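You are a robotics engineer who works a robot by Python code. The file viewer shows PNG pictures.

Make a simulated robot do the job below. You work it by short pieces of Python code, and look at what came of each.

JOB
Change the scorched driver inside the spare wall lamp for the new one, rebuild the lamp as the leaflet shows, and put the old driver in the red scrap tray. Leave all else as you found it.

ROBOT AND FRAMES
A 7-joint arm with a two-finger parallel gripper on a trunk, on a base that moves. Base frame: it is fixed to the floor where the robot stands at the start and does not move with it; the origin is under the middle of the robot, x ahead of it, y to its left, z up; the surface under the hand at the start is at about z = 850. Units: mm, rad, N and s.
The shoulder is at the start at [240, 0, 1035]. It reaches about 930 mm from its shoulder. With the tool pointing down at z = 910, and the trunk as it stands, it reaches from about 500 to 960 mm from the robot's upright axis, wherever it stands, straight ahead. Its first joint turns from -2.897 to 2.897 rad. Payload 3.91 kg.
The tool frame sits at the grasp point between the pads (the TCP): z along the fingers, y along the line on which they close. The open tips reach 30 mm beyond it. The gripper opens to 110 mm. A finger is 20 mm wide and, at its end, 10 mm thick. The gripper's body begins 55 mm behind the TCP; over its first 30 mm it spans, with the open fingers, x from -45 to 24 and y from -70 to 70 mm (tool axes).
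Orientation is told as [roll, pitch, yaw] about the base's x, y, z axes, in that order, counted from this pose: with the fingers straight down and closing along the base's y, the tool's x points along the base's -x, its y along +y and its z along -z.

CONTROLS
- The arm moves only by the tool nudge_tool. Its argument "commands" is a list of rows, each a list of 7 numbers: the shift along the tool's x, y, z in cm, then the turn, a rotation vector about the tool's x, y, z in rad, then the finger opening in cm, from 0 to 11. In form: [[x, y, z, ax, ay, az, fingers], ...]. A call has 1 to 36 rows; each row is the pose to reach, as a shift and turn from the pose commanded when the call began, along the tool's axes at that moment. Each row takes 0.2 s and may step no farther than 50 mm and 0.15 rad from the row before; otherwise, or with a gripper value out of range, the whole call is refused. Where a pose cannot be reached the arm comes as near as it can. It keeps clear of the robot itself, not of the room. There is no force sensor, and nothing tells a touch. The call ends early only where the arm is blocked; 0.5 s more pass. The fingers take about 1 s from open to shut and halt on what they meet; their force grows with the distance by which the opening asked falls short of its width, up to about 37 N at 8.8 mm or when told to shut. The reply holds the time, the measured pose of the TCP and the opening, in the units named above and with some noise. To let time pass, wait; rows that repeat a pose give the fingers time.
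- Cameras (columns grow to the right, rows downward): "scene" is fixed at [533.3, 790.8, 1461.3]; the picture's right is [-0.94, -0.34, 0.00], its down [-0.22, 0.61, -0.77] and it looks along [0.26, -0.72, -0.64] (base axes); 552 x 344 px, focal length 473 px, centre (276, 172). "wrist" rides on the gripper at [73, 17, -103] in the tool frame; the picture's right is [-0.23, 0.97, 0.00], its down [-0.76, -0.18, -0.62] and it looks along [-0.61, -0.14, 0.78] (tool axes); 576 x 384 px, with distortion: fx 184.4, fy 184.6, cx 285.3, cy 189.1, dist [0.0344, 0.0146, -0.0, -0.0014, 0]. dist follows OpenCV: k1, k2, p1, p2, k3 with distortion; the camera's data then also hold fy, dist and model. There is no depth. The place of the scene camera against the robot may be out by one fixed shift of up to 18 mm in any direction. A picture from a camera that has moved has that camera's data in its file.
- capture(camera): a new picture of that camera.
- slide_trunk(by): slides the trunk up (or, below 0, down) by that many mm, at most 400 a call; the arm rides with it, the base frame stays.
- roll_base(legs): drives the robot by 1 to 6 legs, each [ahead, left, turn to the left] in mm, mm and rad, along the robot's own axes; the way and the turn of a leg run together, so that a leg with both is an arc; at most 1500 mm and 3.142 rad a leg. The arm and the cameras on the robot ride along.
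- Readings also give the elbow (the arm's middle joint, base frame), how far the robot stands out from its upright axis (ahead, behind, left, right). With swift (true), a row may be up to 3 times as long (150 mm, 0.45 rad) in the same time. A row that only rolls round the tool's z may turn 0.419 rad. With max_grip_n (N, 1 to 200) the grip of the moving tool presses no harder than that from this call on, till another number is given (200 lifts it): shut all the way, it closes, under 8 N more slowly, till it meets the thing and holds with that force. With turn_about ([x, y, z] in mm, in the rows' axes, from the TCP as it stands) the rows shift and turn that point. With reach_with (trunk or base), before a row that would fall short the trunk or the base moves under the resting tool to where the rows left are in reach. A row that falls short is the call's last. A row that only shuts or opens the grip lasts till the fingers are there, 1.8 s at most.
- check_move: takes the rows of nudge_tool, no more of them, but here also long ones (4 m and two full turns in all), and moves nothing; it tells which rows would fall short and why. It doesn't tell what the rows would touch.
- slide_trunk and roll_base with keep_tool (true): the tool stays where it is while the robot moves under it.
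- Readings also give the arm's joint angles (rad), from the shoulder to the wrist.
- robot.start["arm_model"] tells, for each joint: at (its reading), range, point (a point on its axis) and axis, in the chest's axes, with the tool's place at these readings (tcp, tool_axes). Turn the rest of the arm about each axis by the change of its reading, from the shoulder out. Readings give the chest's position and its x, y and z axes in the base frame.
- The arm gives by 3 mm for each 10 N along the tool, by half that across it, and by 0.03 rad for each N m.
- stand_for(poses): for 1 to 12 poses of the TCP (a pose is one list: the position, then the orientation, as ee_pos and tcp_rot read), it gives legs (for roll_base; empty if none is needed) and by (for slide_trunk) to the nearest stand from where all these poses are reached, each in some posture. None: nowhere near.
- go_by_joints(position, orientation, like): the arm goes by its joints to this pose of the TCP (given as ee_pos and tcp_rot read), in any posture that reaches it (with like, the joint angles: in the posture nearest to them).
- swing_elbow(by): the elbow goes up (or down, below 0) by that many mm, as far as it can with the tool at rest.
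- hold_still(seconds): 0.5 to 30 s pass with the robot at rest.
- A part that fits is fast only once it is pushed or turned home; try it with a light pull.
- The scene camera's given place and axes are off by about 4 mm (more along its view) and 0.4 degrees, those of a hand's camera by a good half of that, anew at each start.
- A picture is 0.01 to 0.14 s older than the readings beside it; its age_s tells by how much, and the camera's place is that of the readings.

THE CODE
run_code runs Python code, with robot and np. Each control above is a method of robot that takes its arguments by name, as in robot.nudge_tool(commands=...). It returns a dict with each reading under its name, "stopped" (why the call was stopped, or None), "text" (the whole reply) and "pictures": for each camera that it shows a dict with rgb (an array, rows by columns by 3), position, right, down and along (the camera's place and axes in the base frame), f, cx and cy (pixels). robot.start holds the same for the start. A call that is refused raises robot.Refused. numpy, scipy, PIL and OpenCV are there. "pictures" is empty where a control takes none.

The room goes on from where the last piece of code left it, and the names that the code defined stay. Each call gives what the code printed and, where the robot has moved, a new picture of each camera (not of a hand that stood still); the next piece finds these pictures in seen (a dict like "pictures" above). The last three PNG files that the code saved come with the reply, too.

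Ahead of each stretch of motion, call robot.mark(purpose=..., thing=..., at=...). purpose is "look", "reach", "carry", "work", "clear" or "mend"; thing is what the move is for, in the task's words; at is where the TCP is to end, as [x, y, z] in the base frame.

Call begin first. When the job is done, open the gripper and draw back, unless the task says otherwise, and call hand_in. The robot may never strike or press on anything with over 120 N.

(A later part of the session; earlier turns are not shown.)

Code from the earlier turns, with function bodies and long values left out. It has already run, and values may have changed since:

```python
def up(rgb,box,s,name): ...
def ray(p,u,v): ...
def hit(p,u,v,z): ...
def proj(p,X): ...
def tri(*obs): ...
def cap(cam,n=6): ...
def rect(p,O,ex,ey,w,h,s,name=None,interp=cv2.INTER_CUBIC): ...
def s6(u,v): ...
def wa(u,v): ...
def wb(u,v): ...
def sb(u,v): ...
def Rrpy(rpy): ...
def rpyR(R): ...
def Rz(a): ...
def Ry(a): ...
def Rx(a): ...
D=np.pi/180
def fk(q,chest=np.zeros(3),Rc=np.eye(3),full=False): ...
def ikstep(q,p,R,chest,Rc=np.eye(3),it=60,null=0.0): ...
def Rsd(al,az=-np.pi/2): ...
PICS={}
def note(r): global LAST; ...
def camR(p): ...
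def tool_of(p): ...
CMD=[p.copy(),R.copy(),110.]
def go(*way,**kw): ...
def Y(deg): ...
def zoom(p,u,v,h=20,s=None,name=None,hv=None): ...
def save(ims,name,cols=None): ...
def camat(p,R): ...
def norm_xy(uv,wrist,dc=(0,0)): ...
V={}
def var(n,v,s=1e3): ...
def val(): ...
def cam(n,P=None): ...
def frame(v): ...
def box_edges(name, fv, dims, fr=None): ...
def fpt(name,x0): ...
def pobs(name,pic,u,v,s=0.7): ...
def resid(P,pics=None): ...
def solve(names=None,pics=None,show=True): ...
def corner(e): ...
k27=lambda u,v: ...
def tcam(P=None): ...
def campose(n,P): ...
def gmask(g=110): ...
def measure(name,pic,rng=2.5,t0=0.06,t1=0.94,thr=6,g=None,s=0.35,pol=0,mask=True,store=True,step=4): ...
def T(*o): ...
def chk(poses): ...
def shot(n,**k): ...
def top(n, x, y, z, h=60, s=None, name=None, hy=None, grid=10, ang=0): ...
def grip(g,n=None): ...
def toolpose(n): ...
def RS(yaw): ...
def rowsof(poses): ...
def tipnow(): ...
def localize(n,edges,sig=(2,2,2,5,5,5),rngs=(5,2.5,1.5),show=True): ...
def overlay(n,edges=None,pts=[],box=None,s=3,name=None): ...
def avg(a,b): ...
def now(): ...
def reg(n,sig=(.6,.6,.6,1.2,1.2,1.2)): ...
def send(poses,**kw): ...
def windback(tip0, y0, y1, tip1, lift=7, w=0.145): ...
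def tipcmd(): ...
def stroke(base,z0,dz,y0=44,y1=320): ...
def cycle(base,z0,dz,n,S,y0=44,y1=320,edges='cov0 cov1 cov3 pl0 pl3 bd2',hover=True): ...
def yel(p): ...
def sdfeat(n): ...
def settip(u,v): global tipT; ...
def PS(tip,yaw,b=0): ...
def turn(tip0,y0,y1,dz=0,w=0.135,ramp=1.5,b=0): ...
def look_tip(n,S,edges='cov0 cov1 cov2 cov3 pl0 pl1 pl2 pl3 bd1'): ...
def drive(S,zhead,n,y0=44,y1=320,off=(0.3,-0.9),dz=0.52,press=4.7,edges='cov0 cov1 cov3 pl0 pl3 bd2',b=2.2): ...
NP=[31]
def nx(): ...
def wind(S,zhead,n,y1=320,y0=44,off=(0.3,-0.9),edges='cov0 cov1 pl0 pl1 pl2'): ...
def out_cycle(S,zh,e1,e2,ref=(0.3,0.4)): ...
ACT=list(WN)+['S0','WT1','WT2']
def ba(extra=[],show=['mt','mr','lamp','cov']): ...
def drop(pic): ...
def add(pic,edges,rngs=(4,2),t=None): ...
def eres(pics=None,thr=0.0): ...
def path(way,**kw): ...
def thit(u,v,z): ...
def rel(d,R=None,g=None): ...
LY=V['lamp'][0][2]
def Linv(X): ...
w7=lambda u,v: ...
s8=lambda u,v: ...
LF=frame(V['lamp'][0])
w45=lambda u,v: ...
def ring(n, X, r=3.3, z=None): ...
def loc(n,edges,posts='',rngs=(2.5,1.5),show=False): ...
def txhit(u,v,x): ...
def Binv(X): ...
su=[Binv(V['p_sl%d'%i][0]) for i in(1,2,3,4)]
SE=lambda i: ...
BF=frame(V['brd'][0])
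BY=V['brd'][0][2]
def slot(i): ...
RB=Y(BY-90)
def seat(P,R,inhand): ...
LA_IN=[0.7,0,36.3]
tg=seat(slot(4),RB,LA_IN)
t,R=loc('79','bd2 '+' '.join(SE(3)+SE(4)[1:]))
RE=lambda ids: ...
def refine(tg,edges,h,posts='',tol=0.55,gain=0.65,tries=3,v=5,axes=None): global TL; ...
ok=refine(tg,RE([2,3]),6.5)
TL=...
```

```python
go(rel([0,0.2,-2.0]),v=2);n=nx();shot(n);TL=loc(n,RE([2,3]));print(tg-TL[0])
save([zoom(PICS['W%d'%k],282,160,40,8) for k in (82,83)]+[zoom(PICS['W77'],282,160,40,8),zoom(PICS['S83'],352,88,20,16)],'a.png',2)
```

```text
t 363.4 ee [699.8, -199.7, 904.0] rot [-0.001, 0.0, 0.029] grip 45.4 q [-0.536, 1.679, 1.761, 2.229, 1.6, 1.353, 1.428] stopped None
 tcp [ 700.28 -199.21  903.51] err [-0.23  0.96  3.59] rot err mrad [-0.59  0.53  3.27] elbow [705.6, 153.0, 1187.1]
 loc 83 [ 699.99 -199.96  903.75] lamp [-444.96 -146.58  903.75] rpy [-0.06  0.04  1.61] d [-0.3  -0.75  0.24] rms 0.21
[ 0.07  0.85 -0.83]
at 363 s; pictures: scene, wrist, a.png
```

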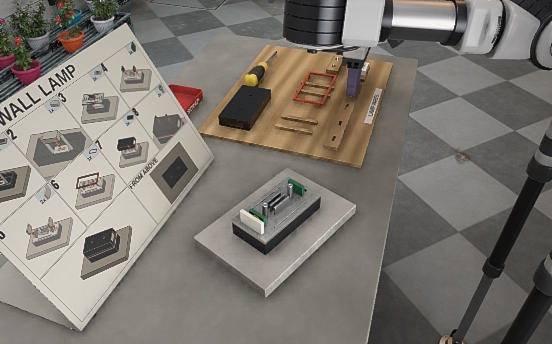

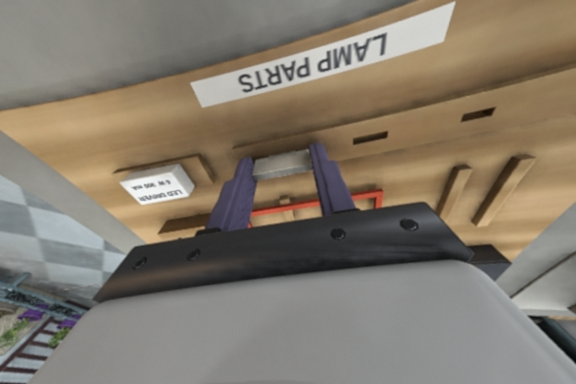

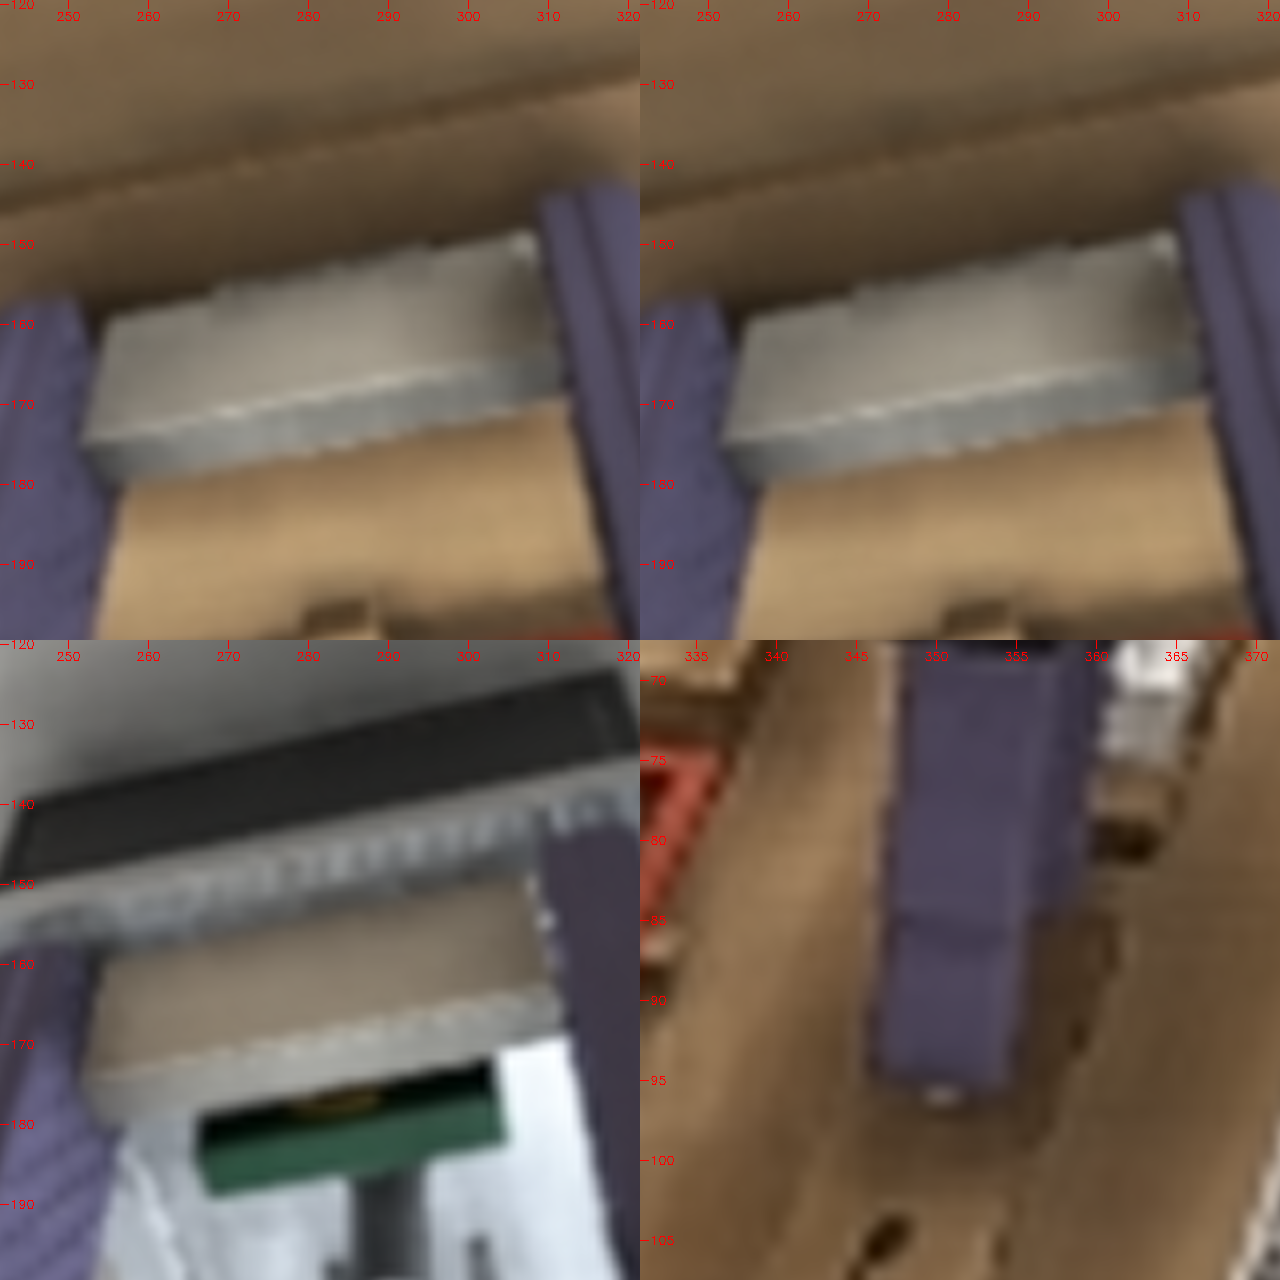

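```python
t78,R78=toolpose('W78')
def toolplane(n,u,v,t,R,axis,valx):
    o,d=ray(cam(n),u,v);o=R.T@(o-t);d=R.T@d;return o+d*(valx-o[axis])/d[axis]
for uv in[(306,181.3),(306,183.7)]: print(toolplane('S78',*uv,t78,R78,1,11.7))
def boxedges(c,h,t=np.zeros(3),R=np.eye(3)):
    import itertools
    out=[]
    for ax_ in range(3):
        for s1,s2 in itertools.product((-1,1),repeat=2):
            a=np.zeros(3);o=[k for k in range(3) if k!=ax_];a[o[0]]=s1*h[o[0]];a[o[1]]=s2*h[o[1]];b=a.copy();a[ax_]=-h[ax_];b[ax_]=h[ax_]
            out.append((t+R@(np.array(c)+a),t+R@(np.array(c)+b)))
    return out
E=boxedges([.7,0,24],[2.5,22.4,11],t78,R78)+boxedges([.7,0,38],[2,12,3],t78,R78)
im=PICS['S78']['rgb'];PICS['Sx']=dict(PICS['S78']);PICS['Sx']['rgb']=np.clip((im-[110,105,95])*5+60,0,255)
save([overlay('Sx',E,[],(280,155,325,200),16),overlay('Sx',[],[],(280,155,325,200),16)],'a.png')
save([overlay('W78',E,[],(245,135,320,185),12),overlay('W83',boxedges([.7,0,24],[2.5,22.4,11],*TL)+SE(4),[],(245,135,320,185),12)],'b.png',1)
```

```text
[-0.61 11.7  37.39]
[-0.24 11.7  43.06]
at 363 s; pictures: a.png, b.png
```

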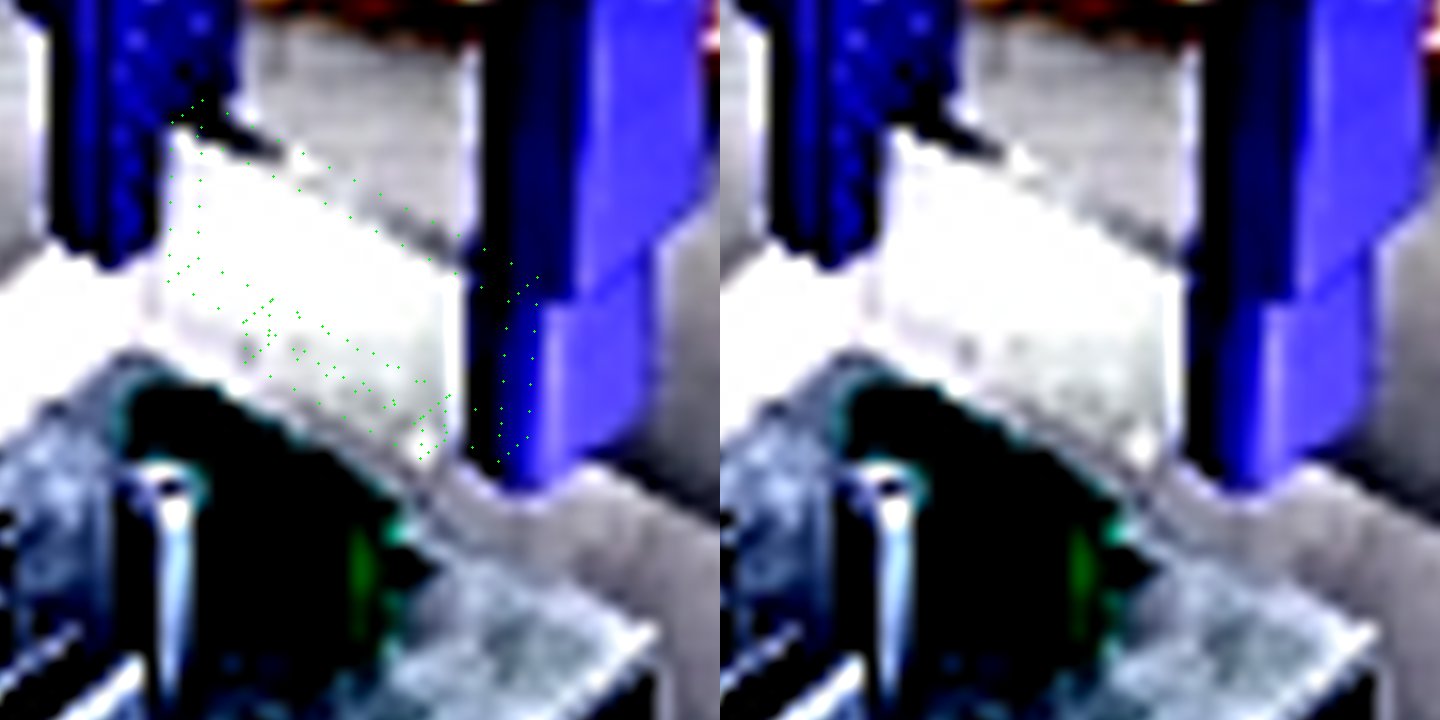

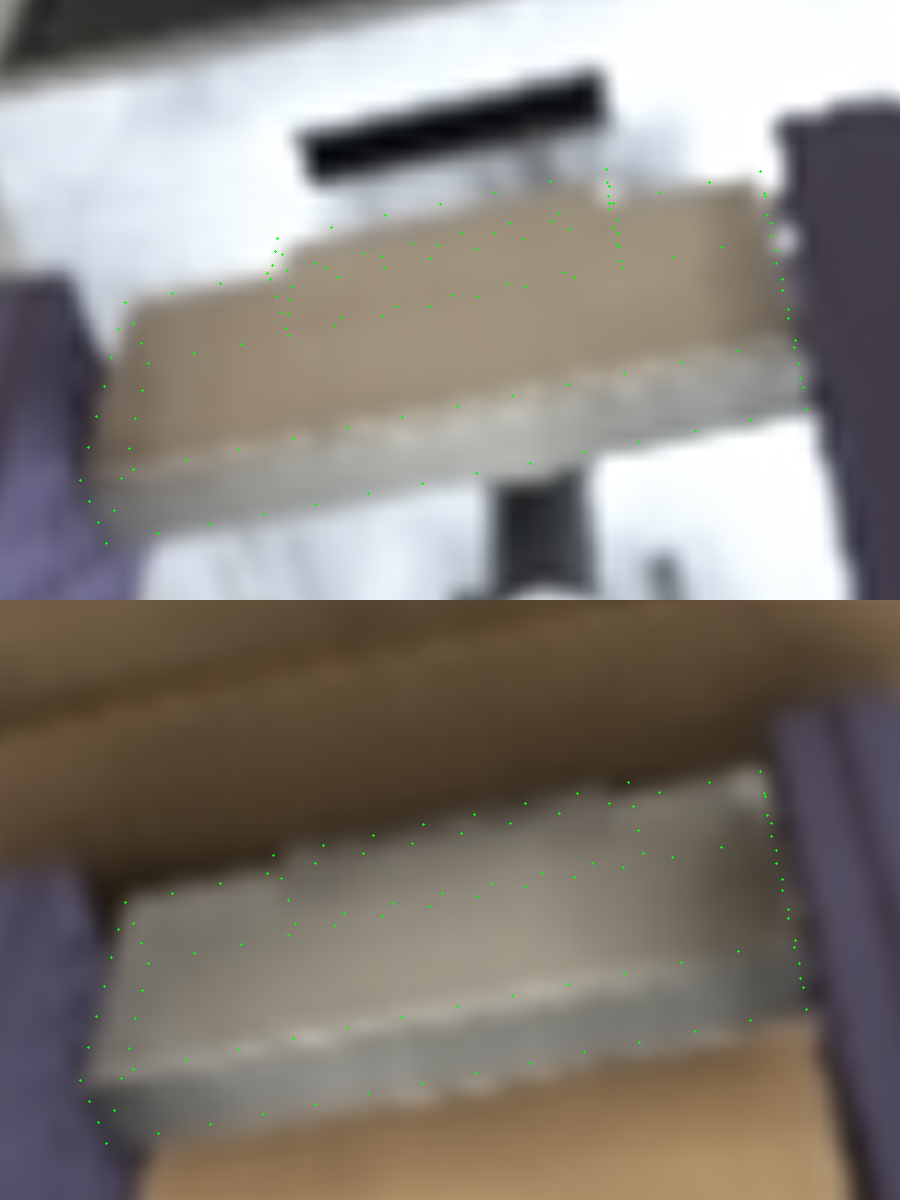

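```python
LAP=(CMD[0]+[0,0,2.8],CMD[1].copy(),*TL)
robot.mark(purpose='clear',thing='first lens',at=[700,-199,960])
send([(LAP[0],CMD[1],0),(LAP[0],CMD[1],56)])
n=nx();shot(n,scene=False);na=n
robot.mark(purpose='reach',thing='second lens',at=[float(x) for x in LF(61.6,0.4,938)])
go(rel([0,0,75]),(LF(35,0,1005),Y(LY),58),(LF(61.4,-0.3,966),Y(LY),58),blend=[35,20])
n=nx();shot(n);TL=loc(n,'pl0 pl1','AB')
save([zoom(PICS['W'+na],282,160,40,8),zoom(PICS['W'+n],282,140,64,8)],'a.png')
print(n)
```

```text
t 364.3 ee [701.3, -199.7, 902.8] rot [-0.003, 0.001, 0.029] grip 56.3 q [-0.539, 1.677, 1.763, 2.229, 1.602, 1.351, 1.429] stopped None
 tcp [ 701.65 -199.71  902.79] err [1.13 0.46 0.07] rot err mrad [-3.    0.94  3.83] elbow [703.8, 154.4, 1185.0]
t 368.4 ee [743.5, 324.1, 965.8] rot [0.002, 0.003, 1.202] grip 58.3 q [-1.656, 1.71, 1.63, 1.857, 1.452, 1.478, 1.749] stopped None
 tcp [743.72 324.56 965.1 ] err [-1.23 -0.67 -0.9 ] rot err mrad [-1.42  3.34 -1.6 ] elbow [384.1, 357.8, 1201.6]
 loc 85 [742.92 323.95 965.94] lamp [ 59.53   1.1  965.94] rpy [ 0.13  0.16 68.89] d [-0.8  -0.62  0.85] rms 0.25
85
at 368 s; pictures: scene, wrist
```

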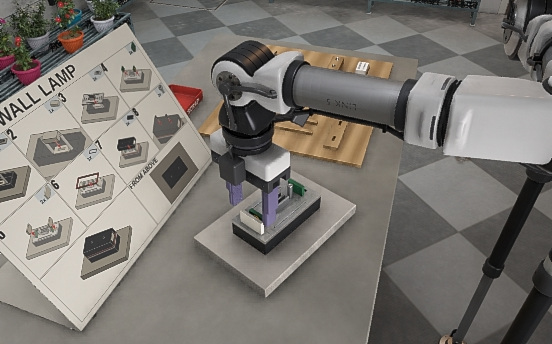

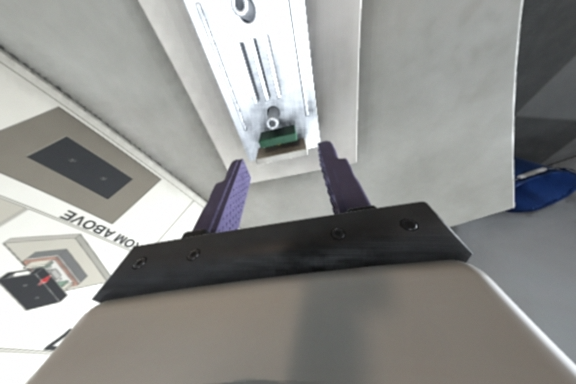

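```python
save([zoom(PICS['W84'],282,160,40,8),zoom(PICS['W85'],282,140,40,10)],'d.png')
print(proj(cam('W85'),[LF(u,v,926) for u in(59.2,64.2) for v in(-22,22.6)]))
```

```text
[[255.96 160.15]
 [306.64 149.54]
 [257.79 165.  ]
 [307.55 154.78]]
at 368 s; pictures: d.png
```

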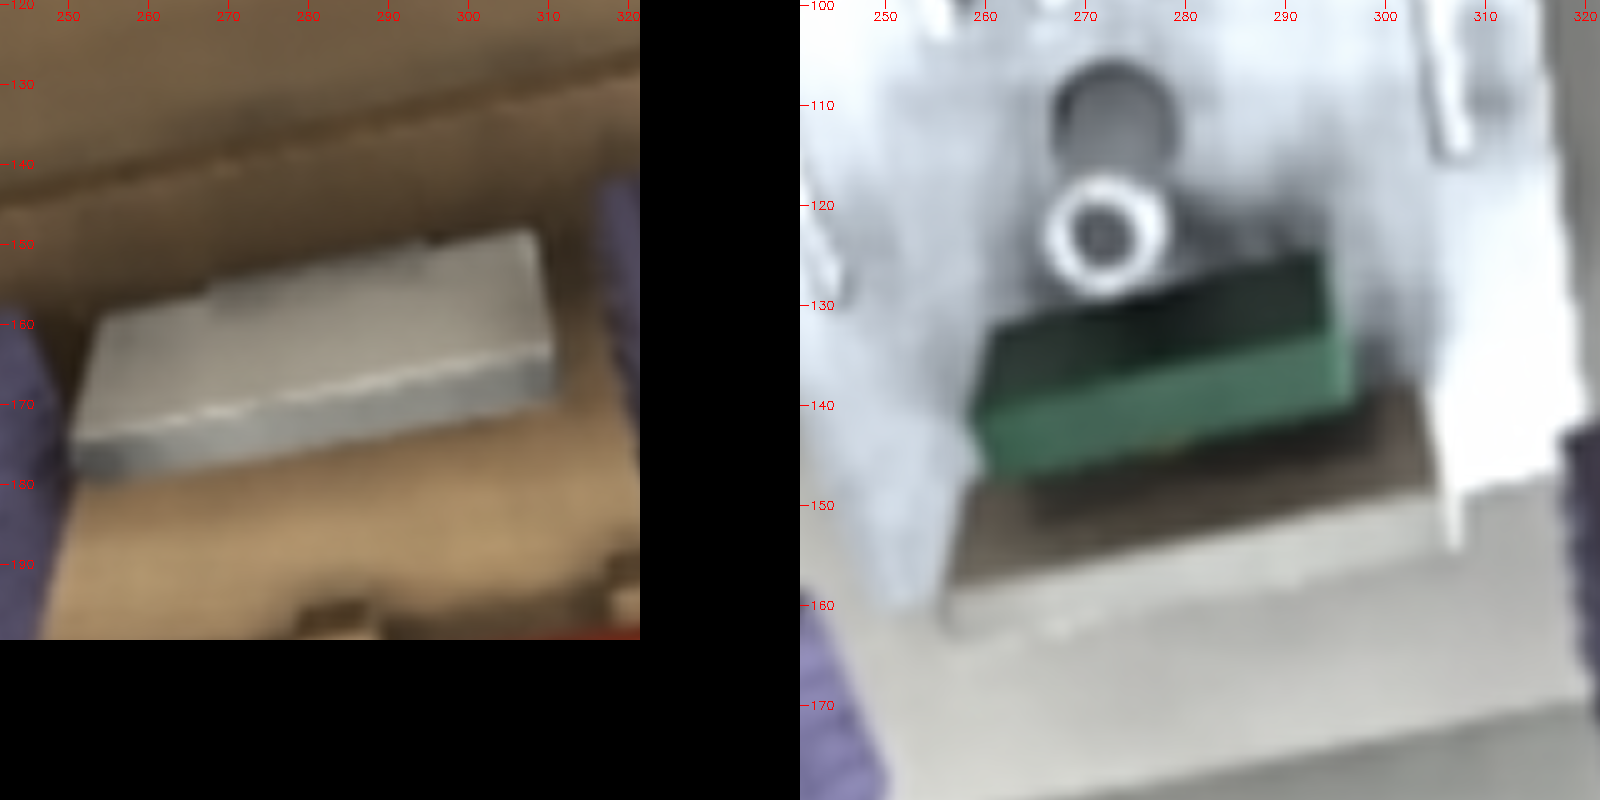

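```python
def pick(tg,edges,posts,force=14,tolv=1.1,v=12):
    global TL
    e=tg-TL[0];d=np.r_[np.where(np.abs(e[:2])>0.25,e[:2]*0.6,0),e[2]]
    go(rel([d[0],d[1],d[2]*0.35]),rel(d),v=v,blend=2)
    n=nx();shot(n);TL=loc(n,edges,posts);e=TL[1].T@(tg-TL[0]);print('  left (tool)',e)
    if abs(e[1])>tolv:
        go(rel(TL[1]@np.array([0,e[1]*0.55,0])),v=3)
    grip(0,force);n=nx();shot(n);TL=loc(n,edges,posts)
    return (CMD[0].copy(),CMD[1].copy(),*TL,n)
LBG=pick(LF(61.4,0.35,938.3),'pl0 pl1','B')
robot.mark(purpose='carry',thing='second lens to the slot rack',at=[698,-130,903])
go(rel([0,0,22]),v=4)
n=nx();shot(n);TL=loc(n,'pl0 pl1','B')
save([zoom(PICS['W'+k],282,155,45,8) for k in(LBG[-1],n)]+[zoom(PICS['S'+k],252,212,30,12) for k in(LBG[-1],n)],'a.png',2);print(n)
```

```text
t 369.9 ee [744.6, 326.4, 936.4] rot [0.002, 0.003, 1.202] grip 58.3 q [-1.646, 1.676, 1.677, 1.847, 1.497, 1.442, 1.749] stopped None
 tcp [745.59 326.62 935.9 ] err [-0.21  0.48 -2.45] rot err mrad [-1.18  2.33 -1.94] elbow [386.8, 362.1, 1186.4]
 loc 86 [745.37 326.39 936.62] lamp [ 62.69  -0.31 936.62] rpy [ 0.07  0.1  68.9 ] d [-0.22 -0.23  0.72] rms 0.21
  left (tool) [ 1.24  0.63 -1.67]
t 371.8 ee [744.7, 326.7, 937.7] rot [0.002, 0.003, 1.202] grip 45.4 q [-1.648, 1.677, 1.676, 1.847, 1.496, 1.443, 1.751] stopped None
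 tcp [745.55 326.89 937.92] err [-0.25  0.75 -0.44] rot err mrad [-1.63  2.57 -1.65] elbow [386.5, 358.2, 1185.6]
 loc 87 [745.01 326.77 938.11] lamp [ 62.91   0.17 938.11] rpy [ 0.09  0.13 68.9 ] d [-0.54 -0.12  0.19] rms 0.13
t 373.8 ee [744.7, 326.9, 960.5] rot [0.002, 0.001, 1.202] grip 45.4 q [-1.649, 1.705, 1.641, 1.845, 1.459, 1.47, 1.754] stopped None
 tcp [745.34 326.8  960.17] err [-0.46  0.65 -0.18] rot err mrad [ 0.07  1.96 -0.98] elbow [385.9, 360.8, 1198.8]
 loc 88 [745.57 326.8  960.5 ] lamp [ 63.14  -0.35 960.5 ] rpy [ 0.09  0.05 68.95] d [ 0.23 -0.    0.32] rms 0.12
88
at 374 s; pictures: scene, wrist, a.png
```

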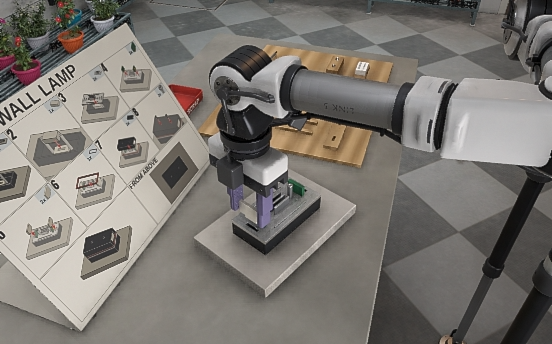

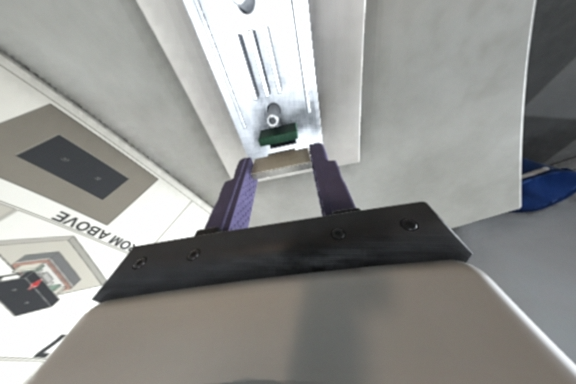

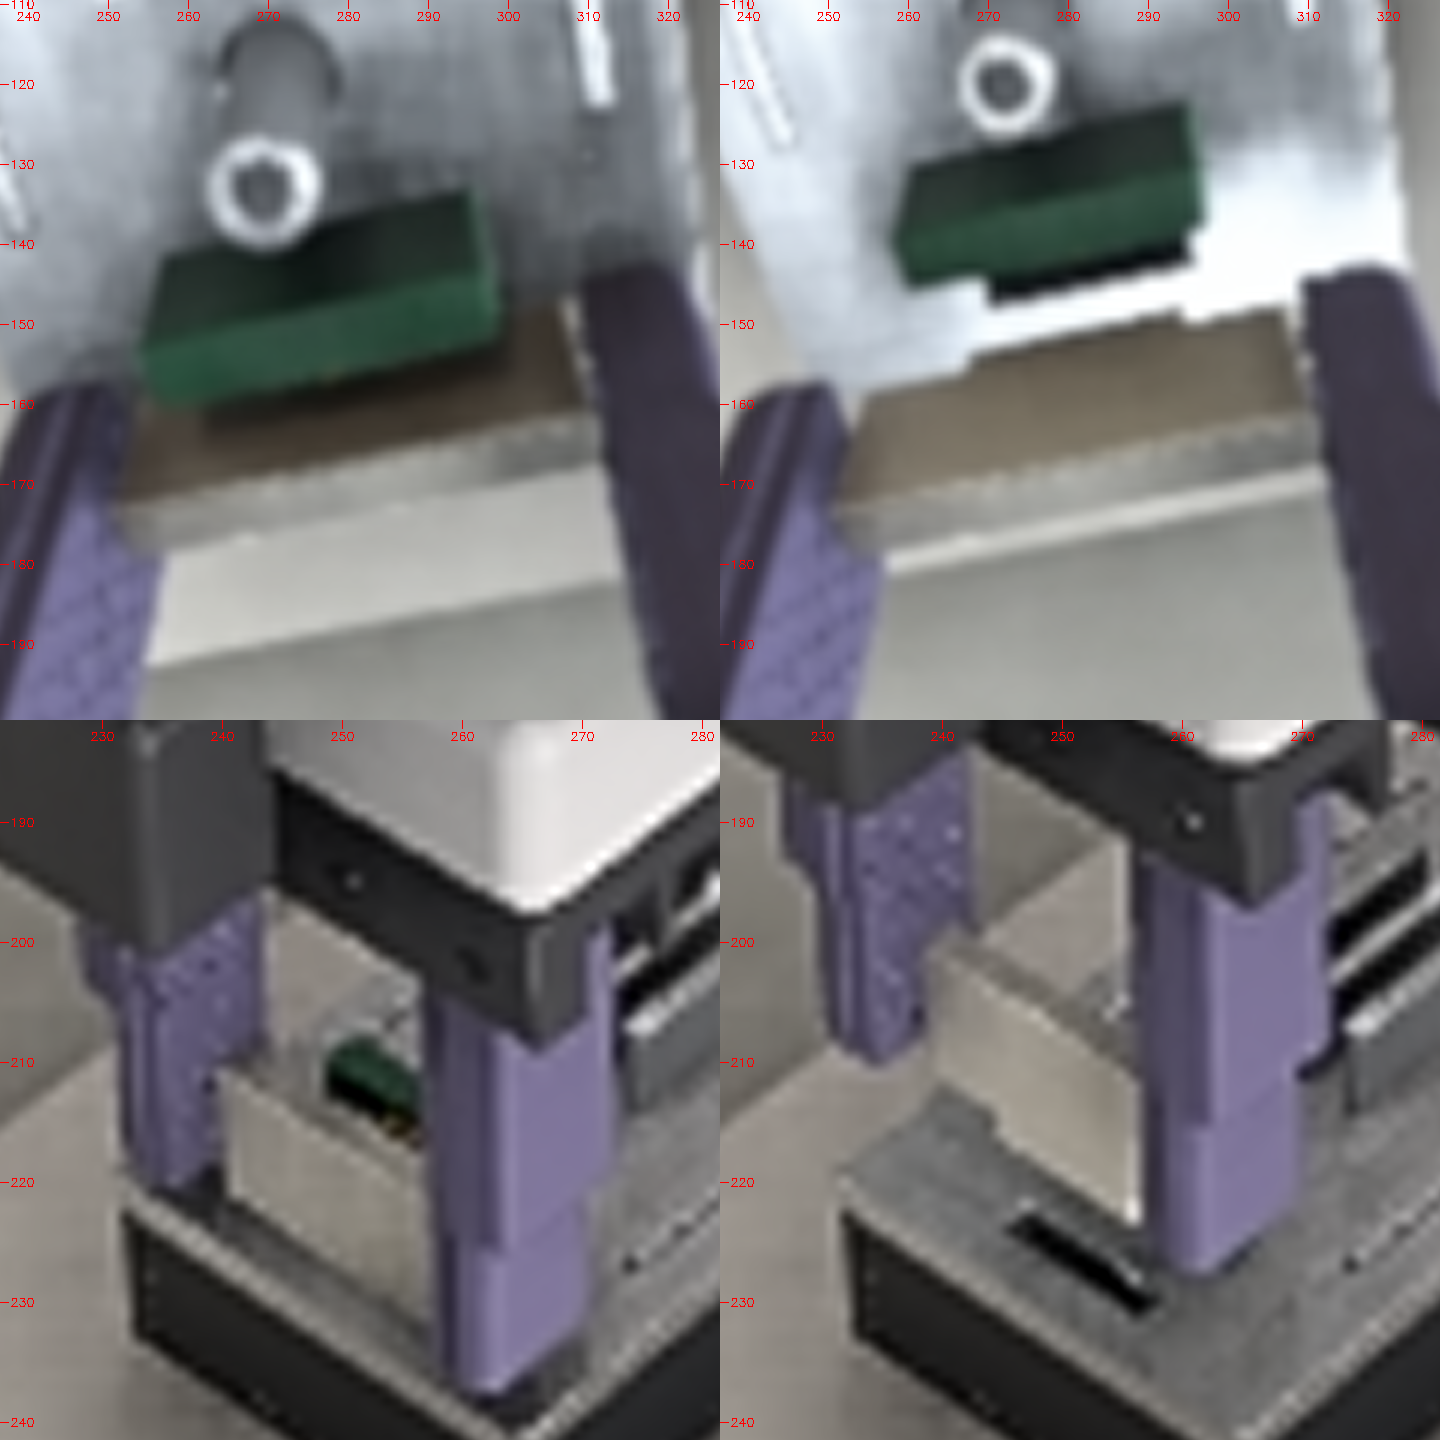

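```python
def insert(tg,edges,posts='',h=5.5,over=0.5,tol=0.6):
    global TL
    e=tg-TL[0]
    ok=True
    if np.abs(e[:2]).max()>0.45 or e[2]<-(h+4): ok=refine(tg,edges,h,posts,tol=tol)
    if not ok: return False
    go(rel([0,0,tg[2]-TL[0][2]-over]),v=3);n=nx();shot(n);TL=loc(n,edges,posts);print('  seated?',tg-TL[0])
    return abs(tg[2]-TL[0][2])<1.5
LB_IN=[1.5,0,36.9]
tg=seat(slot(3),RB,LB_IN);n0=NP[0]
go(rel([0,0,25]),(tg+[0,25,70],RB,0),(tg+[0.3,-0.7,9],RB,0),blend=[20,30])
n=nx();shot(n);TL=loc(n,RE([1,2]));print(tg-TL[0])
ok=insert(tg,RE([1,2]));print(ok)
save([zoom(PICS['W%d'%k],282,160,40,8) for k in range(n0,NP[0])],'a.png',2)
```

```text
t 377.0 ee [697.7, -129.4, 913.5] rot [0.0, -0.003, 0.025] grip 45.4 q [-0.77, 1.67, 1.733, 2.344, 1.616, 1.386, 1.546] stopped None
 tcp [ 698.33 -129.07  913.27] err [-1.04  1.04  0.76] rot err mrad [-0.   -3.15 -0.29] elbow [662.4, 225.2, 1187.4]
 loc 89 [ 698.19 -129.02  913.12] lamp [-379.38 -119.48  913.12] rpy [-0.   -0.18  1.43] d [-0.14  0.05 -0.15] rms 0.26
[ 0.88 -0.39 -9.61]
t 377.9 ee [699.3, -130.1, 907.7] rot [0.0, -0.001, 0.024] grip 45.4 q [-0.763, 1.663, 1.745, 2.337, 1.627, 1.381, 1.546] stopped None
 tcp [ 699.44 -130.1   907.85] err [-0.5   0.26 -0.56] rot err mrad [ 0.23 -1.2  -0.27] elbow [661.7, 224.9, 1182.8]
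 loc 90 [ 699.35 -129.97  908.06] lamp [-379.85 -120.91  908.06] rpy [ 0.02 -0.07  1.45] d [-0.09  0.13  0.21] rms 0.23
  left [-0.28  0.57  0.96]
t 378.9 ee [700.1, -129.6, 904.4] rot [0.0, -0.002, 0.023] grip 45.4 q [-0.763, 1.66, 1.756, 2.334, 1.637, 1.377, 1.546] stopped None
 tcp [ 700.51 -129.8   903.89] err [0.57 0.56 0.53] rot err mrad [ 0.68 -2.39 -1.31] elbow [663.7, 225.2, 1181.8]
 loc 91 [ 699.75 -129.59  904.29] lamp [-379.35 -121.14  904.29] rpy [ 0.04 -0.13  1.43] d [-0.75  0.21  0.39] rms 0.22
  seated? [-0.68  0.18 -0.77]
True
at 379 s; pictures: scene, wrist, a.png
```

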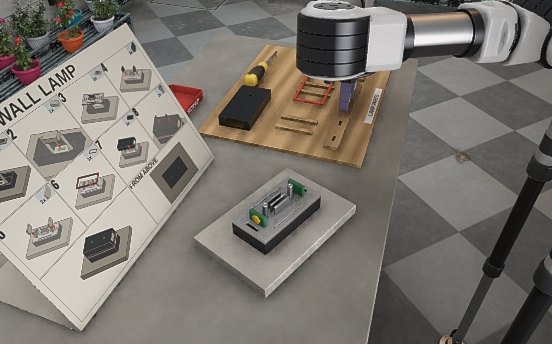

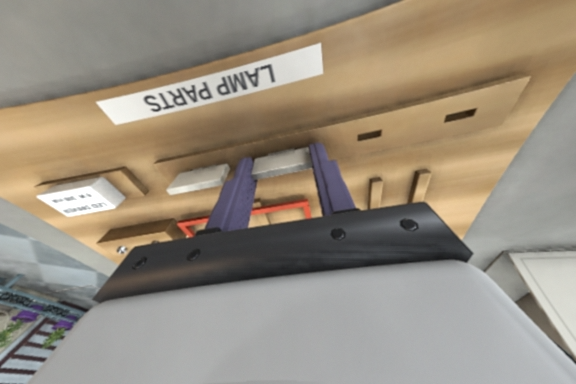

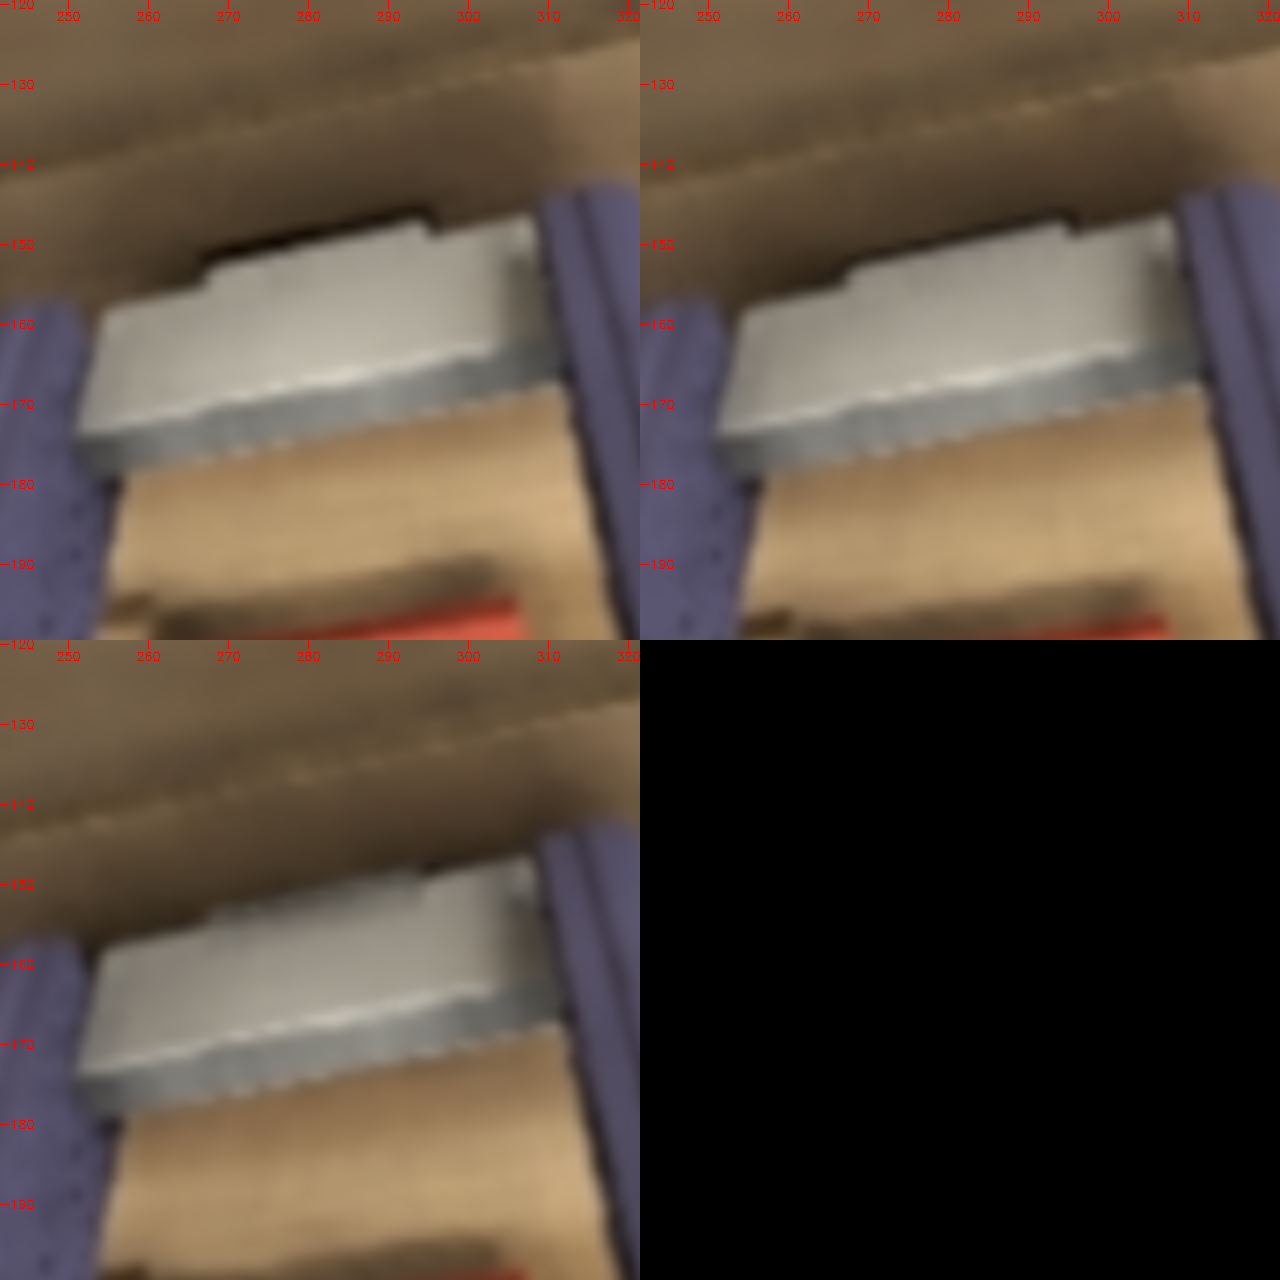

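```python
LBP=(CMD[0].copy(),CMD[1].copy(),*TL)
robot.mark(purpose='clear',thing='second lens',at=[699,-130,960])
grip(56)
n=nx();shot(n,scene=False);na=n
robot.mark(purpose='reach',thing='first LED board',at=[float(x) for x in LF(-48,0.5,937)])
go(rel([0,0,75]),(LF(-72,-8,1000),Y(LY),45),(LF(-48.3,-0.6,962),Y(LY),45),blend=[35,20])
n=nx();shot(n);TL=loc(n,'pl0 pl3','A')
save([zoom(PICS['W'+na],282,160,40,8),zoom(PICS['W'+n],282,150,40,10)],'b.png')
print(n,proj(cam('W'+n),[LF(u,v,921.3) for u in(-51,-44.7) for v in(-15.3,16.2)]))
```

```text
t 379.7 ee [700.1, -129.6, 904.4] rot [0.0, -0.002, 0.023] grip 56.4 q [-0.763, 1.66, 1.756, 2.334, 1.637, 1.377, 1.546] stopped None
 tcp [ 700.51 -129.85  903.84] err [0.57 0.51 0.48] rot err mrad [ 0.63 -2.4  -1.35] elbow [663.7, 225.2, 1181.8]
t 382.7 ee [706.5, 224.0, 961.5] rot [0.0, 0.003, 1.199] grip 45.5 q [-1.691, 1.712, 1.607, 2.178, 1.471, 1.459, 1.463] stopped None
 tcp [706.49 223.1  961.58] err [ 0.6   0.38 -0.42] rot err mrad [-4.29  1.53 -4.41] elbow [375.4, 359.2, 1202.5]
 loc 93 [706.08 223.3  961.6 ] lamp [-47.64  -0.58 961.6 ] rpy [-0.02  0.26 68.74] d [-0.4   0.19  0.02] rms 0.22
93 [[264.36 155.02]
 [300.57 147.29]
 [266.5  161.32]
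 [301.88 153.96]]
at 383 s; pictures: scene, wrist, b.png
```

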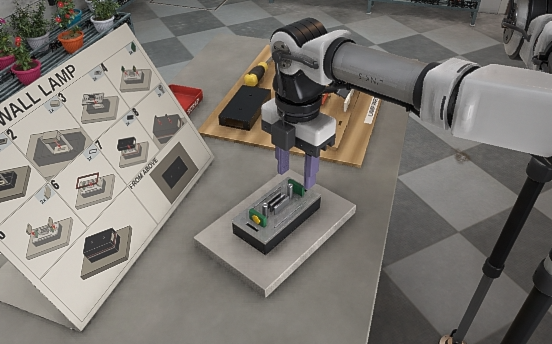

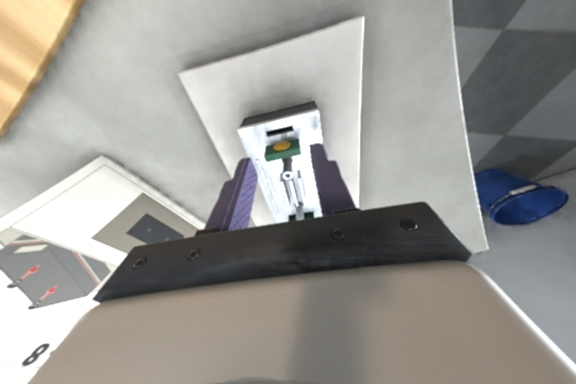

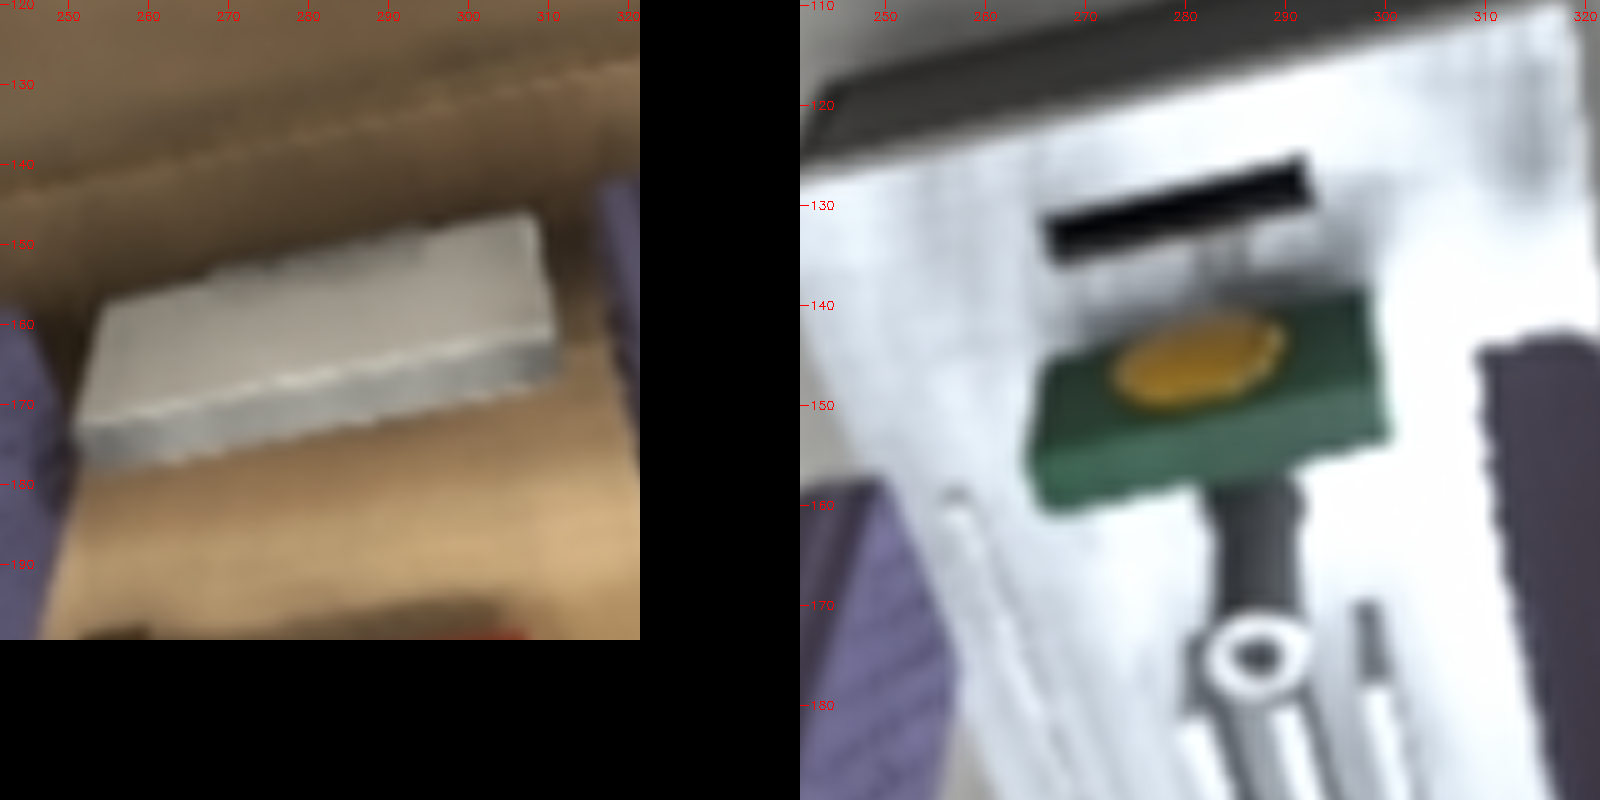

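```python
DAG=pick(LF(-47.9,0.1,937),'pl0 pl3','A')
robot.mark(purpose='carry',thing='first LED board to the slot rack',at=[696,-60,902])
go(rel([0,0,22]),v=4)
n=nx();shot(n);TL=loc(n,'pl0 pl3','A');DAL=n
save([zoom(PICS['W'+k],282,155,36,10) for k in(DAG[-1],n)]+[zoom(PICS['S'+k],295,185,30,12) for k in(DAG[-1],n)],'c.png',2);print(n)
```

```text
t 383.7 ee [704.3, 223.8, 938.1] rot [-0.002, 0.003, 1.209] grip 45.5 q [-1.688, 1.686, 1.663, 2.183, 1.527, 1.429, 1.447] stopped None
 tcp [704.72 223.3  937.98] err [-0.75  0.58  0.58] rot err mrad [-2.76  0.98  4.27] elbow [372.4, 361.8, 1193.8]
 loc 94 [704.54 222.89 937.7 ] lamp [-48.57   0.72 937.7 ] rpy [-0.02  0.17 69.23] d [-0.19 -0.41 -0.28] rms 0.22
  left (tool) [-0.73 -0.63  0.7 ]
t 385.7 ee [704.3, 223.9, 938.1] rot [-0.002, 0.003, 1.209] grip 31.3 q [-1.688, 1.686, 1.663, 2.183, 1.525, 1.429, 1.447] stopped None
 tcp [704.72 223.36 937.98] err [-0.75  0.64  0.58] rot err mrad [-2.68  0.98  4.25] elbow [372.4, 361.8, 1193.8]
 loc 95 [704.66 222.93 937.6 ] lamp [-48.49   0.62 937.6 ] rpy [-0.02  0.17 69.23] d [-0.06 -0.43 -0.39] rms 0.21
t 387.8 ee [705.1, 223.7, 959.7] rot [-0.002, 0.003, 1.209] grip 31.3 q [-1.693, 1.714, 1.614, 2.18, 1.475, 1.454, 1.456] stopped None
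 tcp [705.49 223.62 959.06] err [ 0.01  0.9  -0.34] rot err mrad [-3.48  0.5   4.03] elbow [369.1, 356.3, 1203.0]
 loc 96 [705.56 223.87 959.35] lamp [-47.29   0.12 959.35] rpy [-0.05  0.2  69.21] d [0.07 0.25 0.3 ] rms 0.15
96
at 388 s; pictures: scene, wrist, c.png
```

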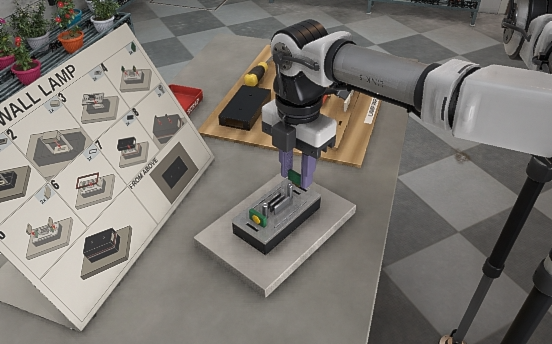

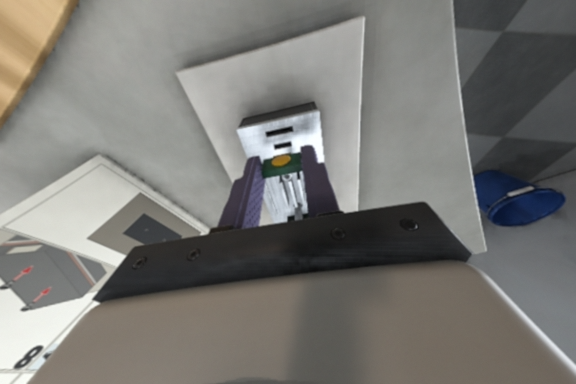

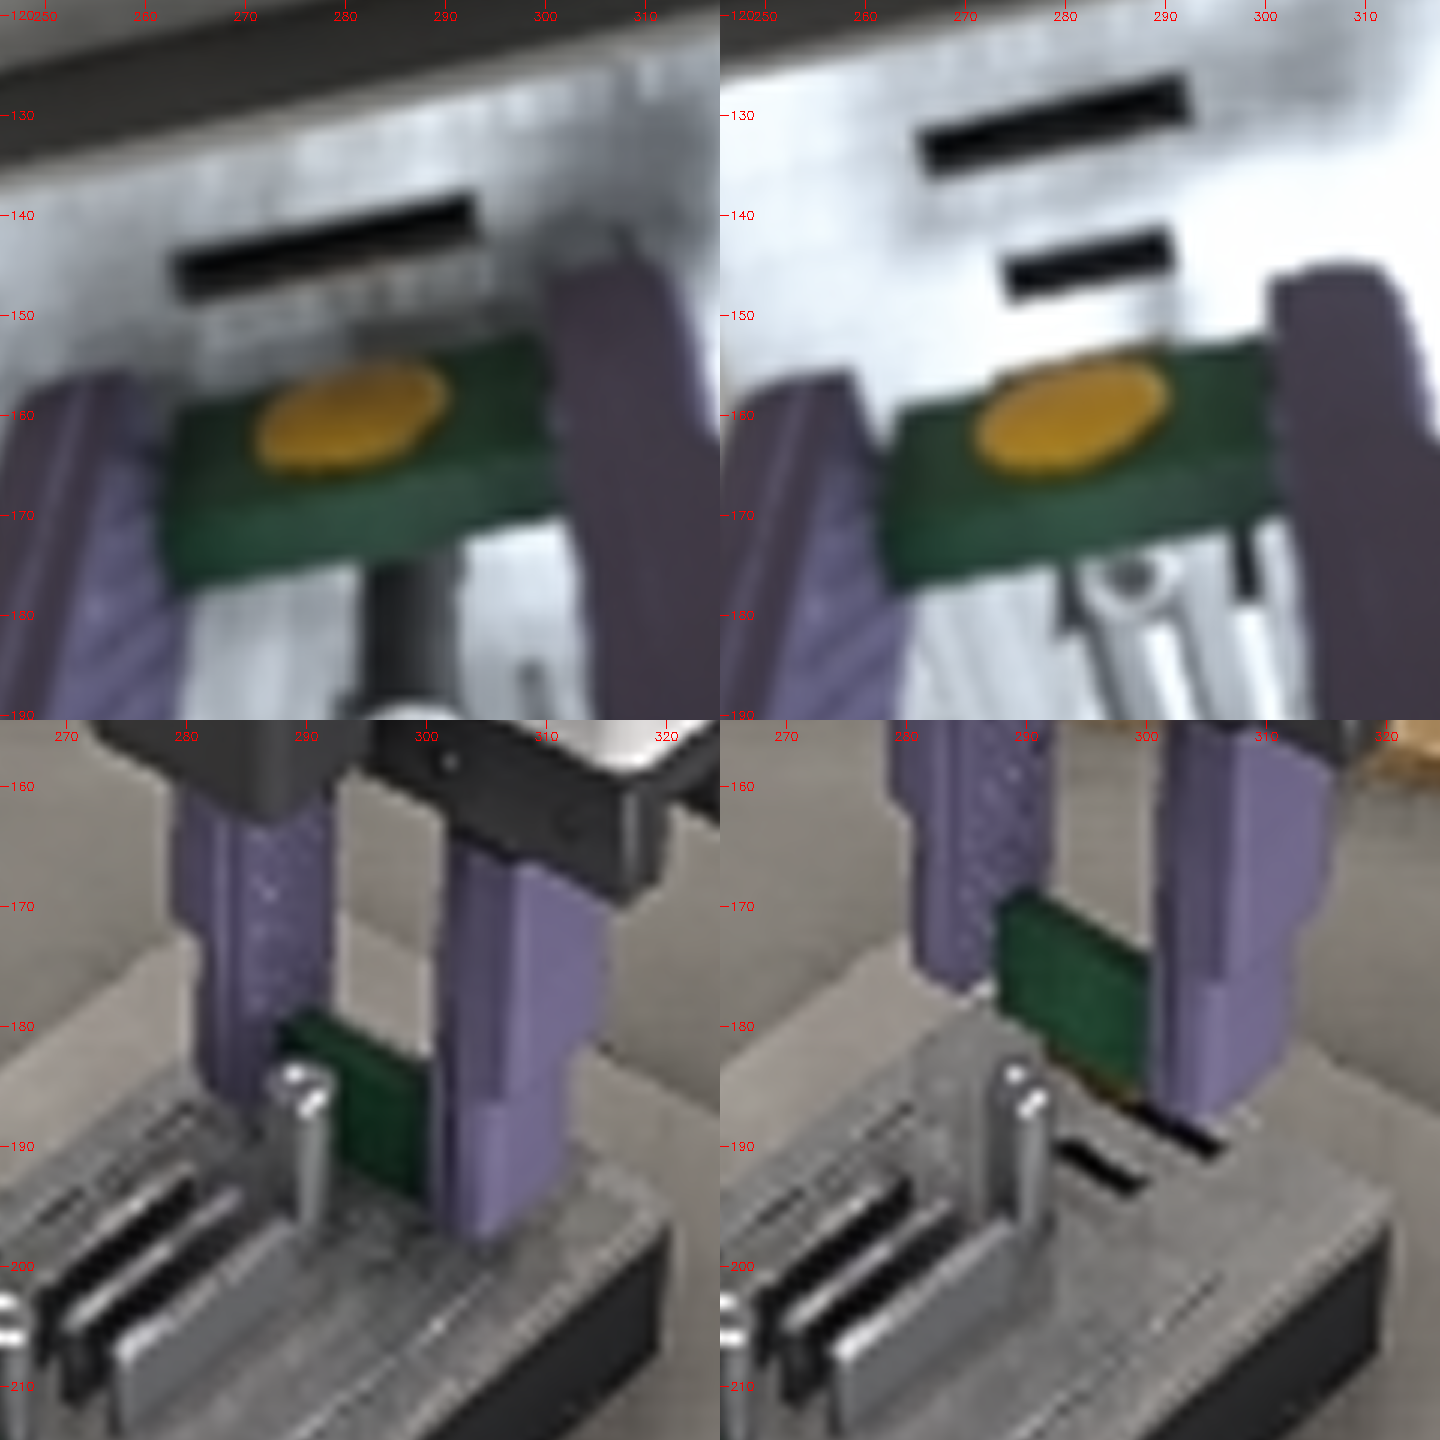

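```python
var('car',np.r_[LF(0,0.3,0)[:2],LY]);var('cs',[61.6,47.9,12.2,8.2,2.3,902.0])
for nm,sg,k in(('LA',-1,0),('LB',1,0),('DA',-1,1),('DB',1,1)):
    box_edges('c'+nm,'car',lambda P,sg=sg,k=k:(sg*P['cs'][k]-P['cs'][4],sg*P['cs'][k]+P['cs'][4],-P['cs'][2+k],P['cs'][2+k],P['cs'][5]))
CE=lambda *a:sum([['c'+x+str(k) for k in range(4)] for x in a],[])
for pic in('W78','W95','W96','W88','W93'):
    if pic not in ACT: ACT.append(pic)
PICS['S0c']=PICS['S96'];ACT.append('S0c')
for it in range(2):
    for pic,es in(('W78',CE('LA')),('W95',CE('LA')),('W93',CE('LA')),('W96',CE('LA','DA')),('W88',['cLB1']),('S0c',['cLB1','cLB3','cDA1','cDA3'])):
        for e in es: measure(e,pic,rng=1.5,t0=.25,t1=.75,step=1,thr=8)
    ba(show=['car','cs','lamp','p_pA','p_pB','mt','mr','gas','cov'] if it else False)
print(eres(thr=0.4))
LF=frame(V['lamp'][0]);LY=V['lamp'][0][2];BF=frame(V['brd'][0])
def cslot(nm):
    sg=-1 if nm[1]=='A' else 1;return frame(V['car'][0])(sg*V['cs'][0][0 if nm[0]=='L' else 1],0,V['cs'][0][5])
def inhand(n,X):
    t,R=toolpose('W'+n);return R.T@(X-t)
for n,pn in(('77','A'),('87','B')): solve(['dW'+n],['W'+n],show=False)
print([Linv(cslot(k)) for k in('LA','DA','DB','LB')],Linv(V['p_pA'][0]),Linv(V['p_pB'][0]))
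print(inhand('77',cslot('LA')),inhand('87',cslot('LB')),inhand('95',cslot('DA')))
```

```text
mt [0.24 2.3  0.81] +- [0.25 0.15 0.38]
mr [ 0.3  -0.79 -3.49] +- [0.64 0.82 0.82]
lamp [722.57 267.97  69.02] +- [0.21 0.21 0.06]
cov [ 71.34  36.21 931.28] +- [0.18 0.09 0.48]
gas [ 70.85  35.92 907.45] +- [0.53 0.32 1.24]
p_pA [711.05 239.43 928.45] +- [0.31 0.36 0.71]
p_pB [733.36 296.99 928.43] +- [0.33 0.38 0.7 ]
car [722.31 268.22  69.28] +- [0.58 0.33 0.54]
cs [ 61.33  48.1   12.21   8.1    2.2  901.35] +- [0.17 0.2  0.08 0.14 0.05 0.56]
rms 0.23668167010753524
[('gs3', 'W69', 0.02, 0.48), ('bd0', 'W73', 0.18, 0.69), ('cLA2', 'W95', 0.42, 0.02)]
[array([-61.19,   0.06, 901.35]), array([-47.96,   0.12, 901.35]), array([ 48.24,   0.56, 901.35]), array([ 61.47,   0.62, 901.35])] [-30.78   0.55 928.45] [ 30.96   0.32 928.43]
[-0.07  0.38 37.08] [ 1.44  0.5  36.68] [-0.63 -0.29 36.05]
at 388 s; pictures: none, as the robot has not moved
```

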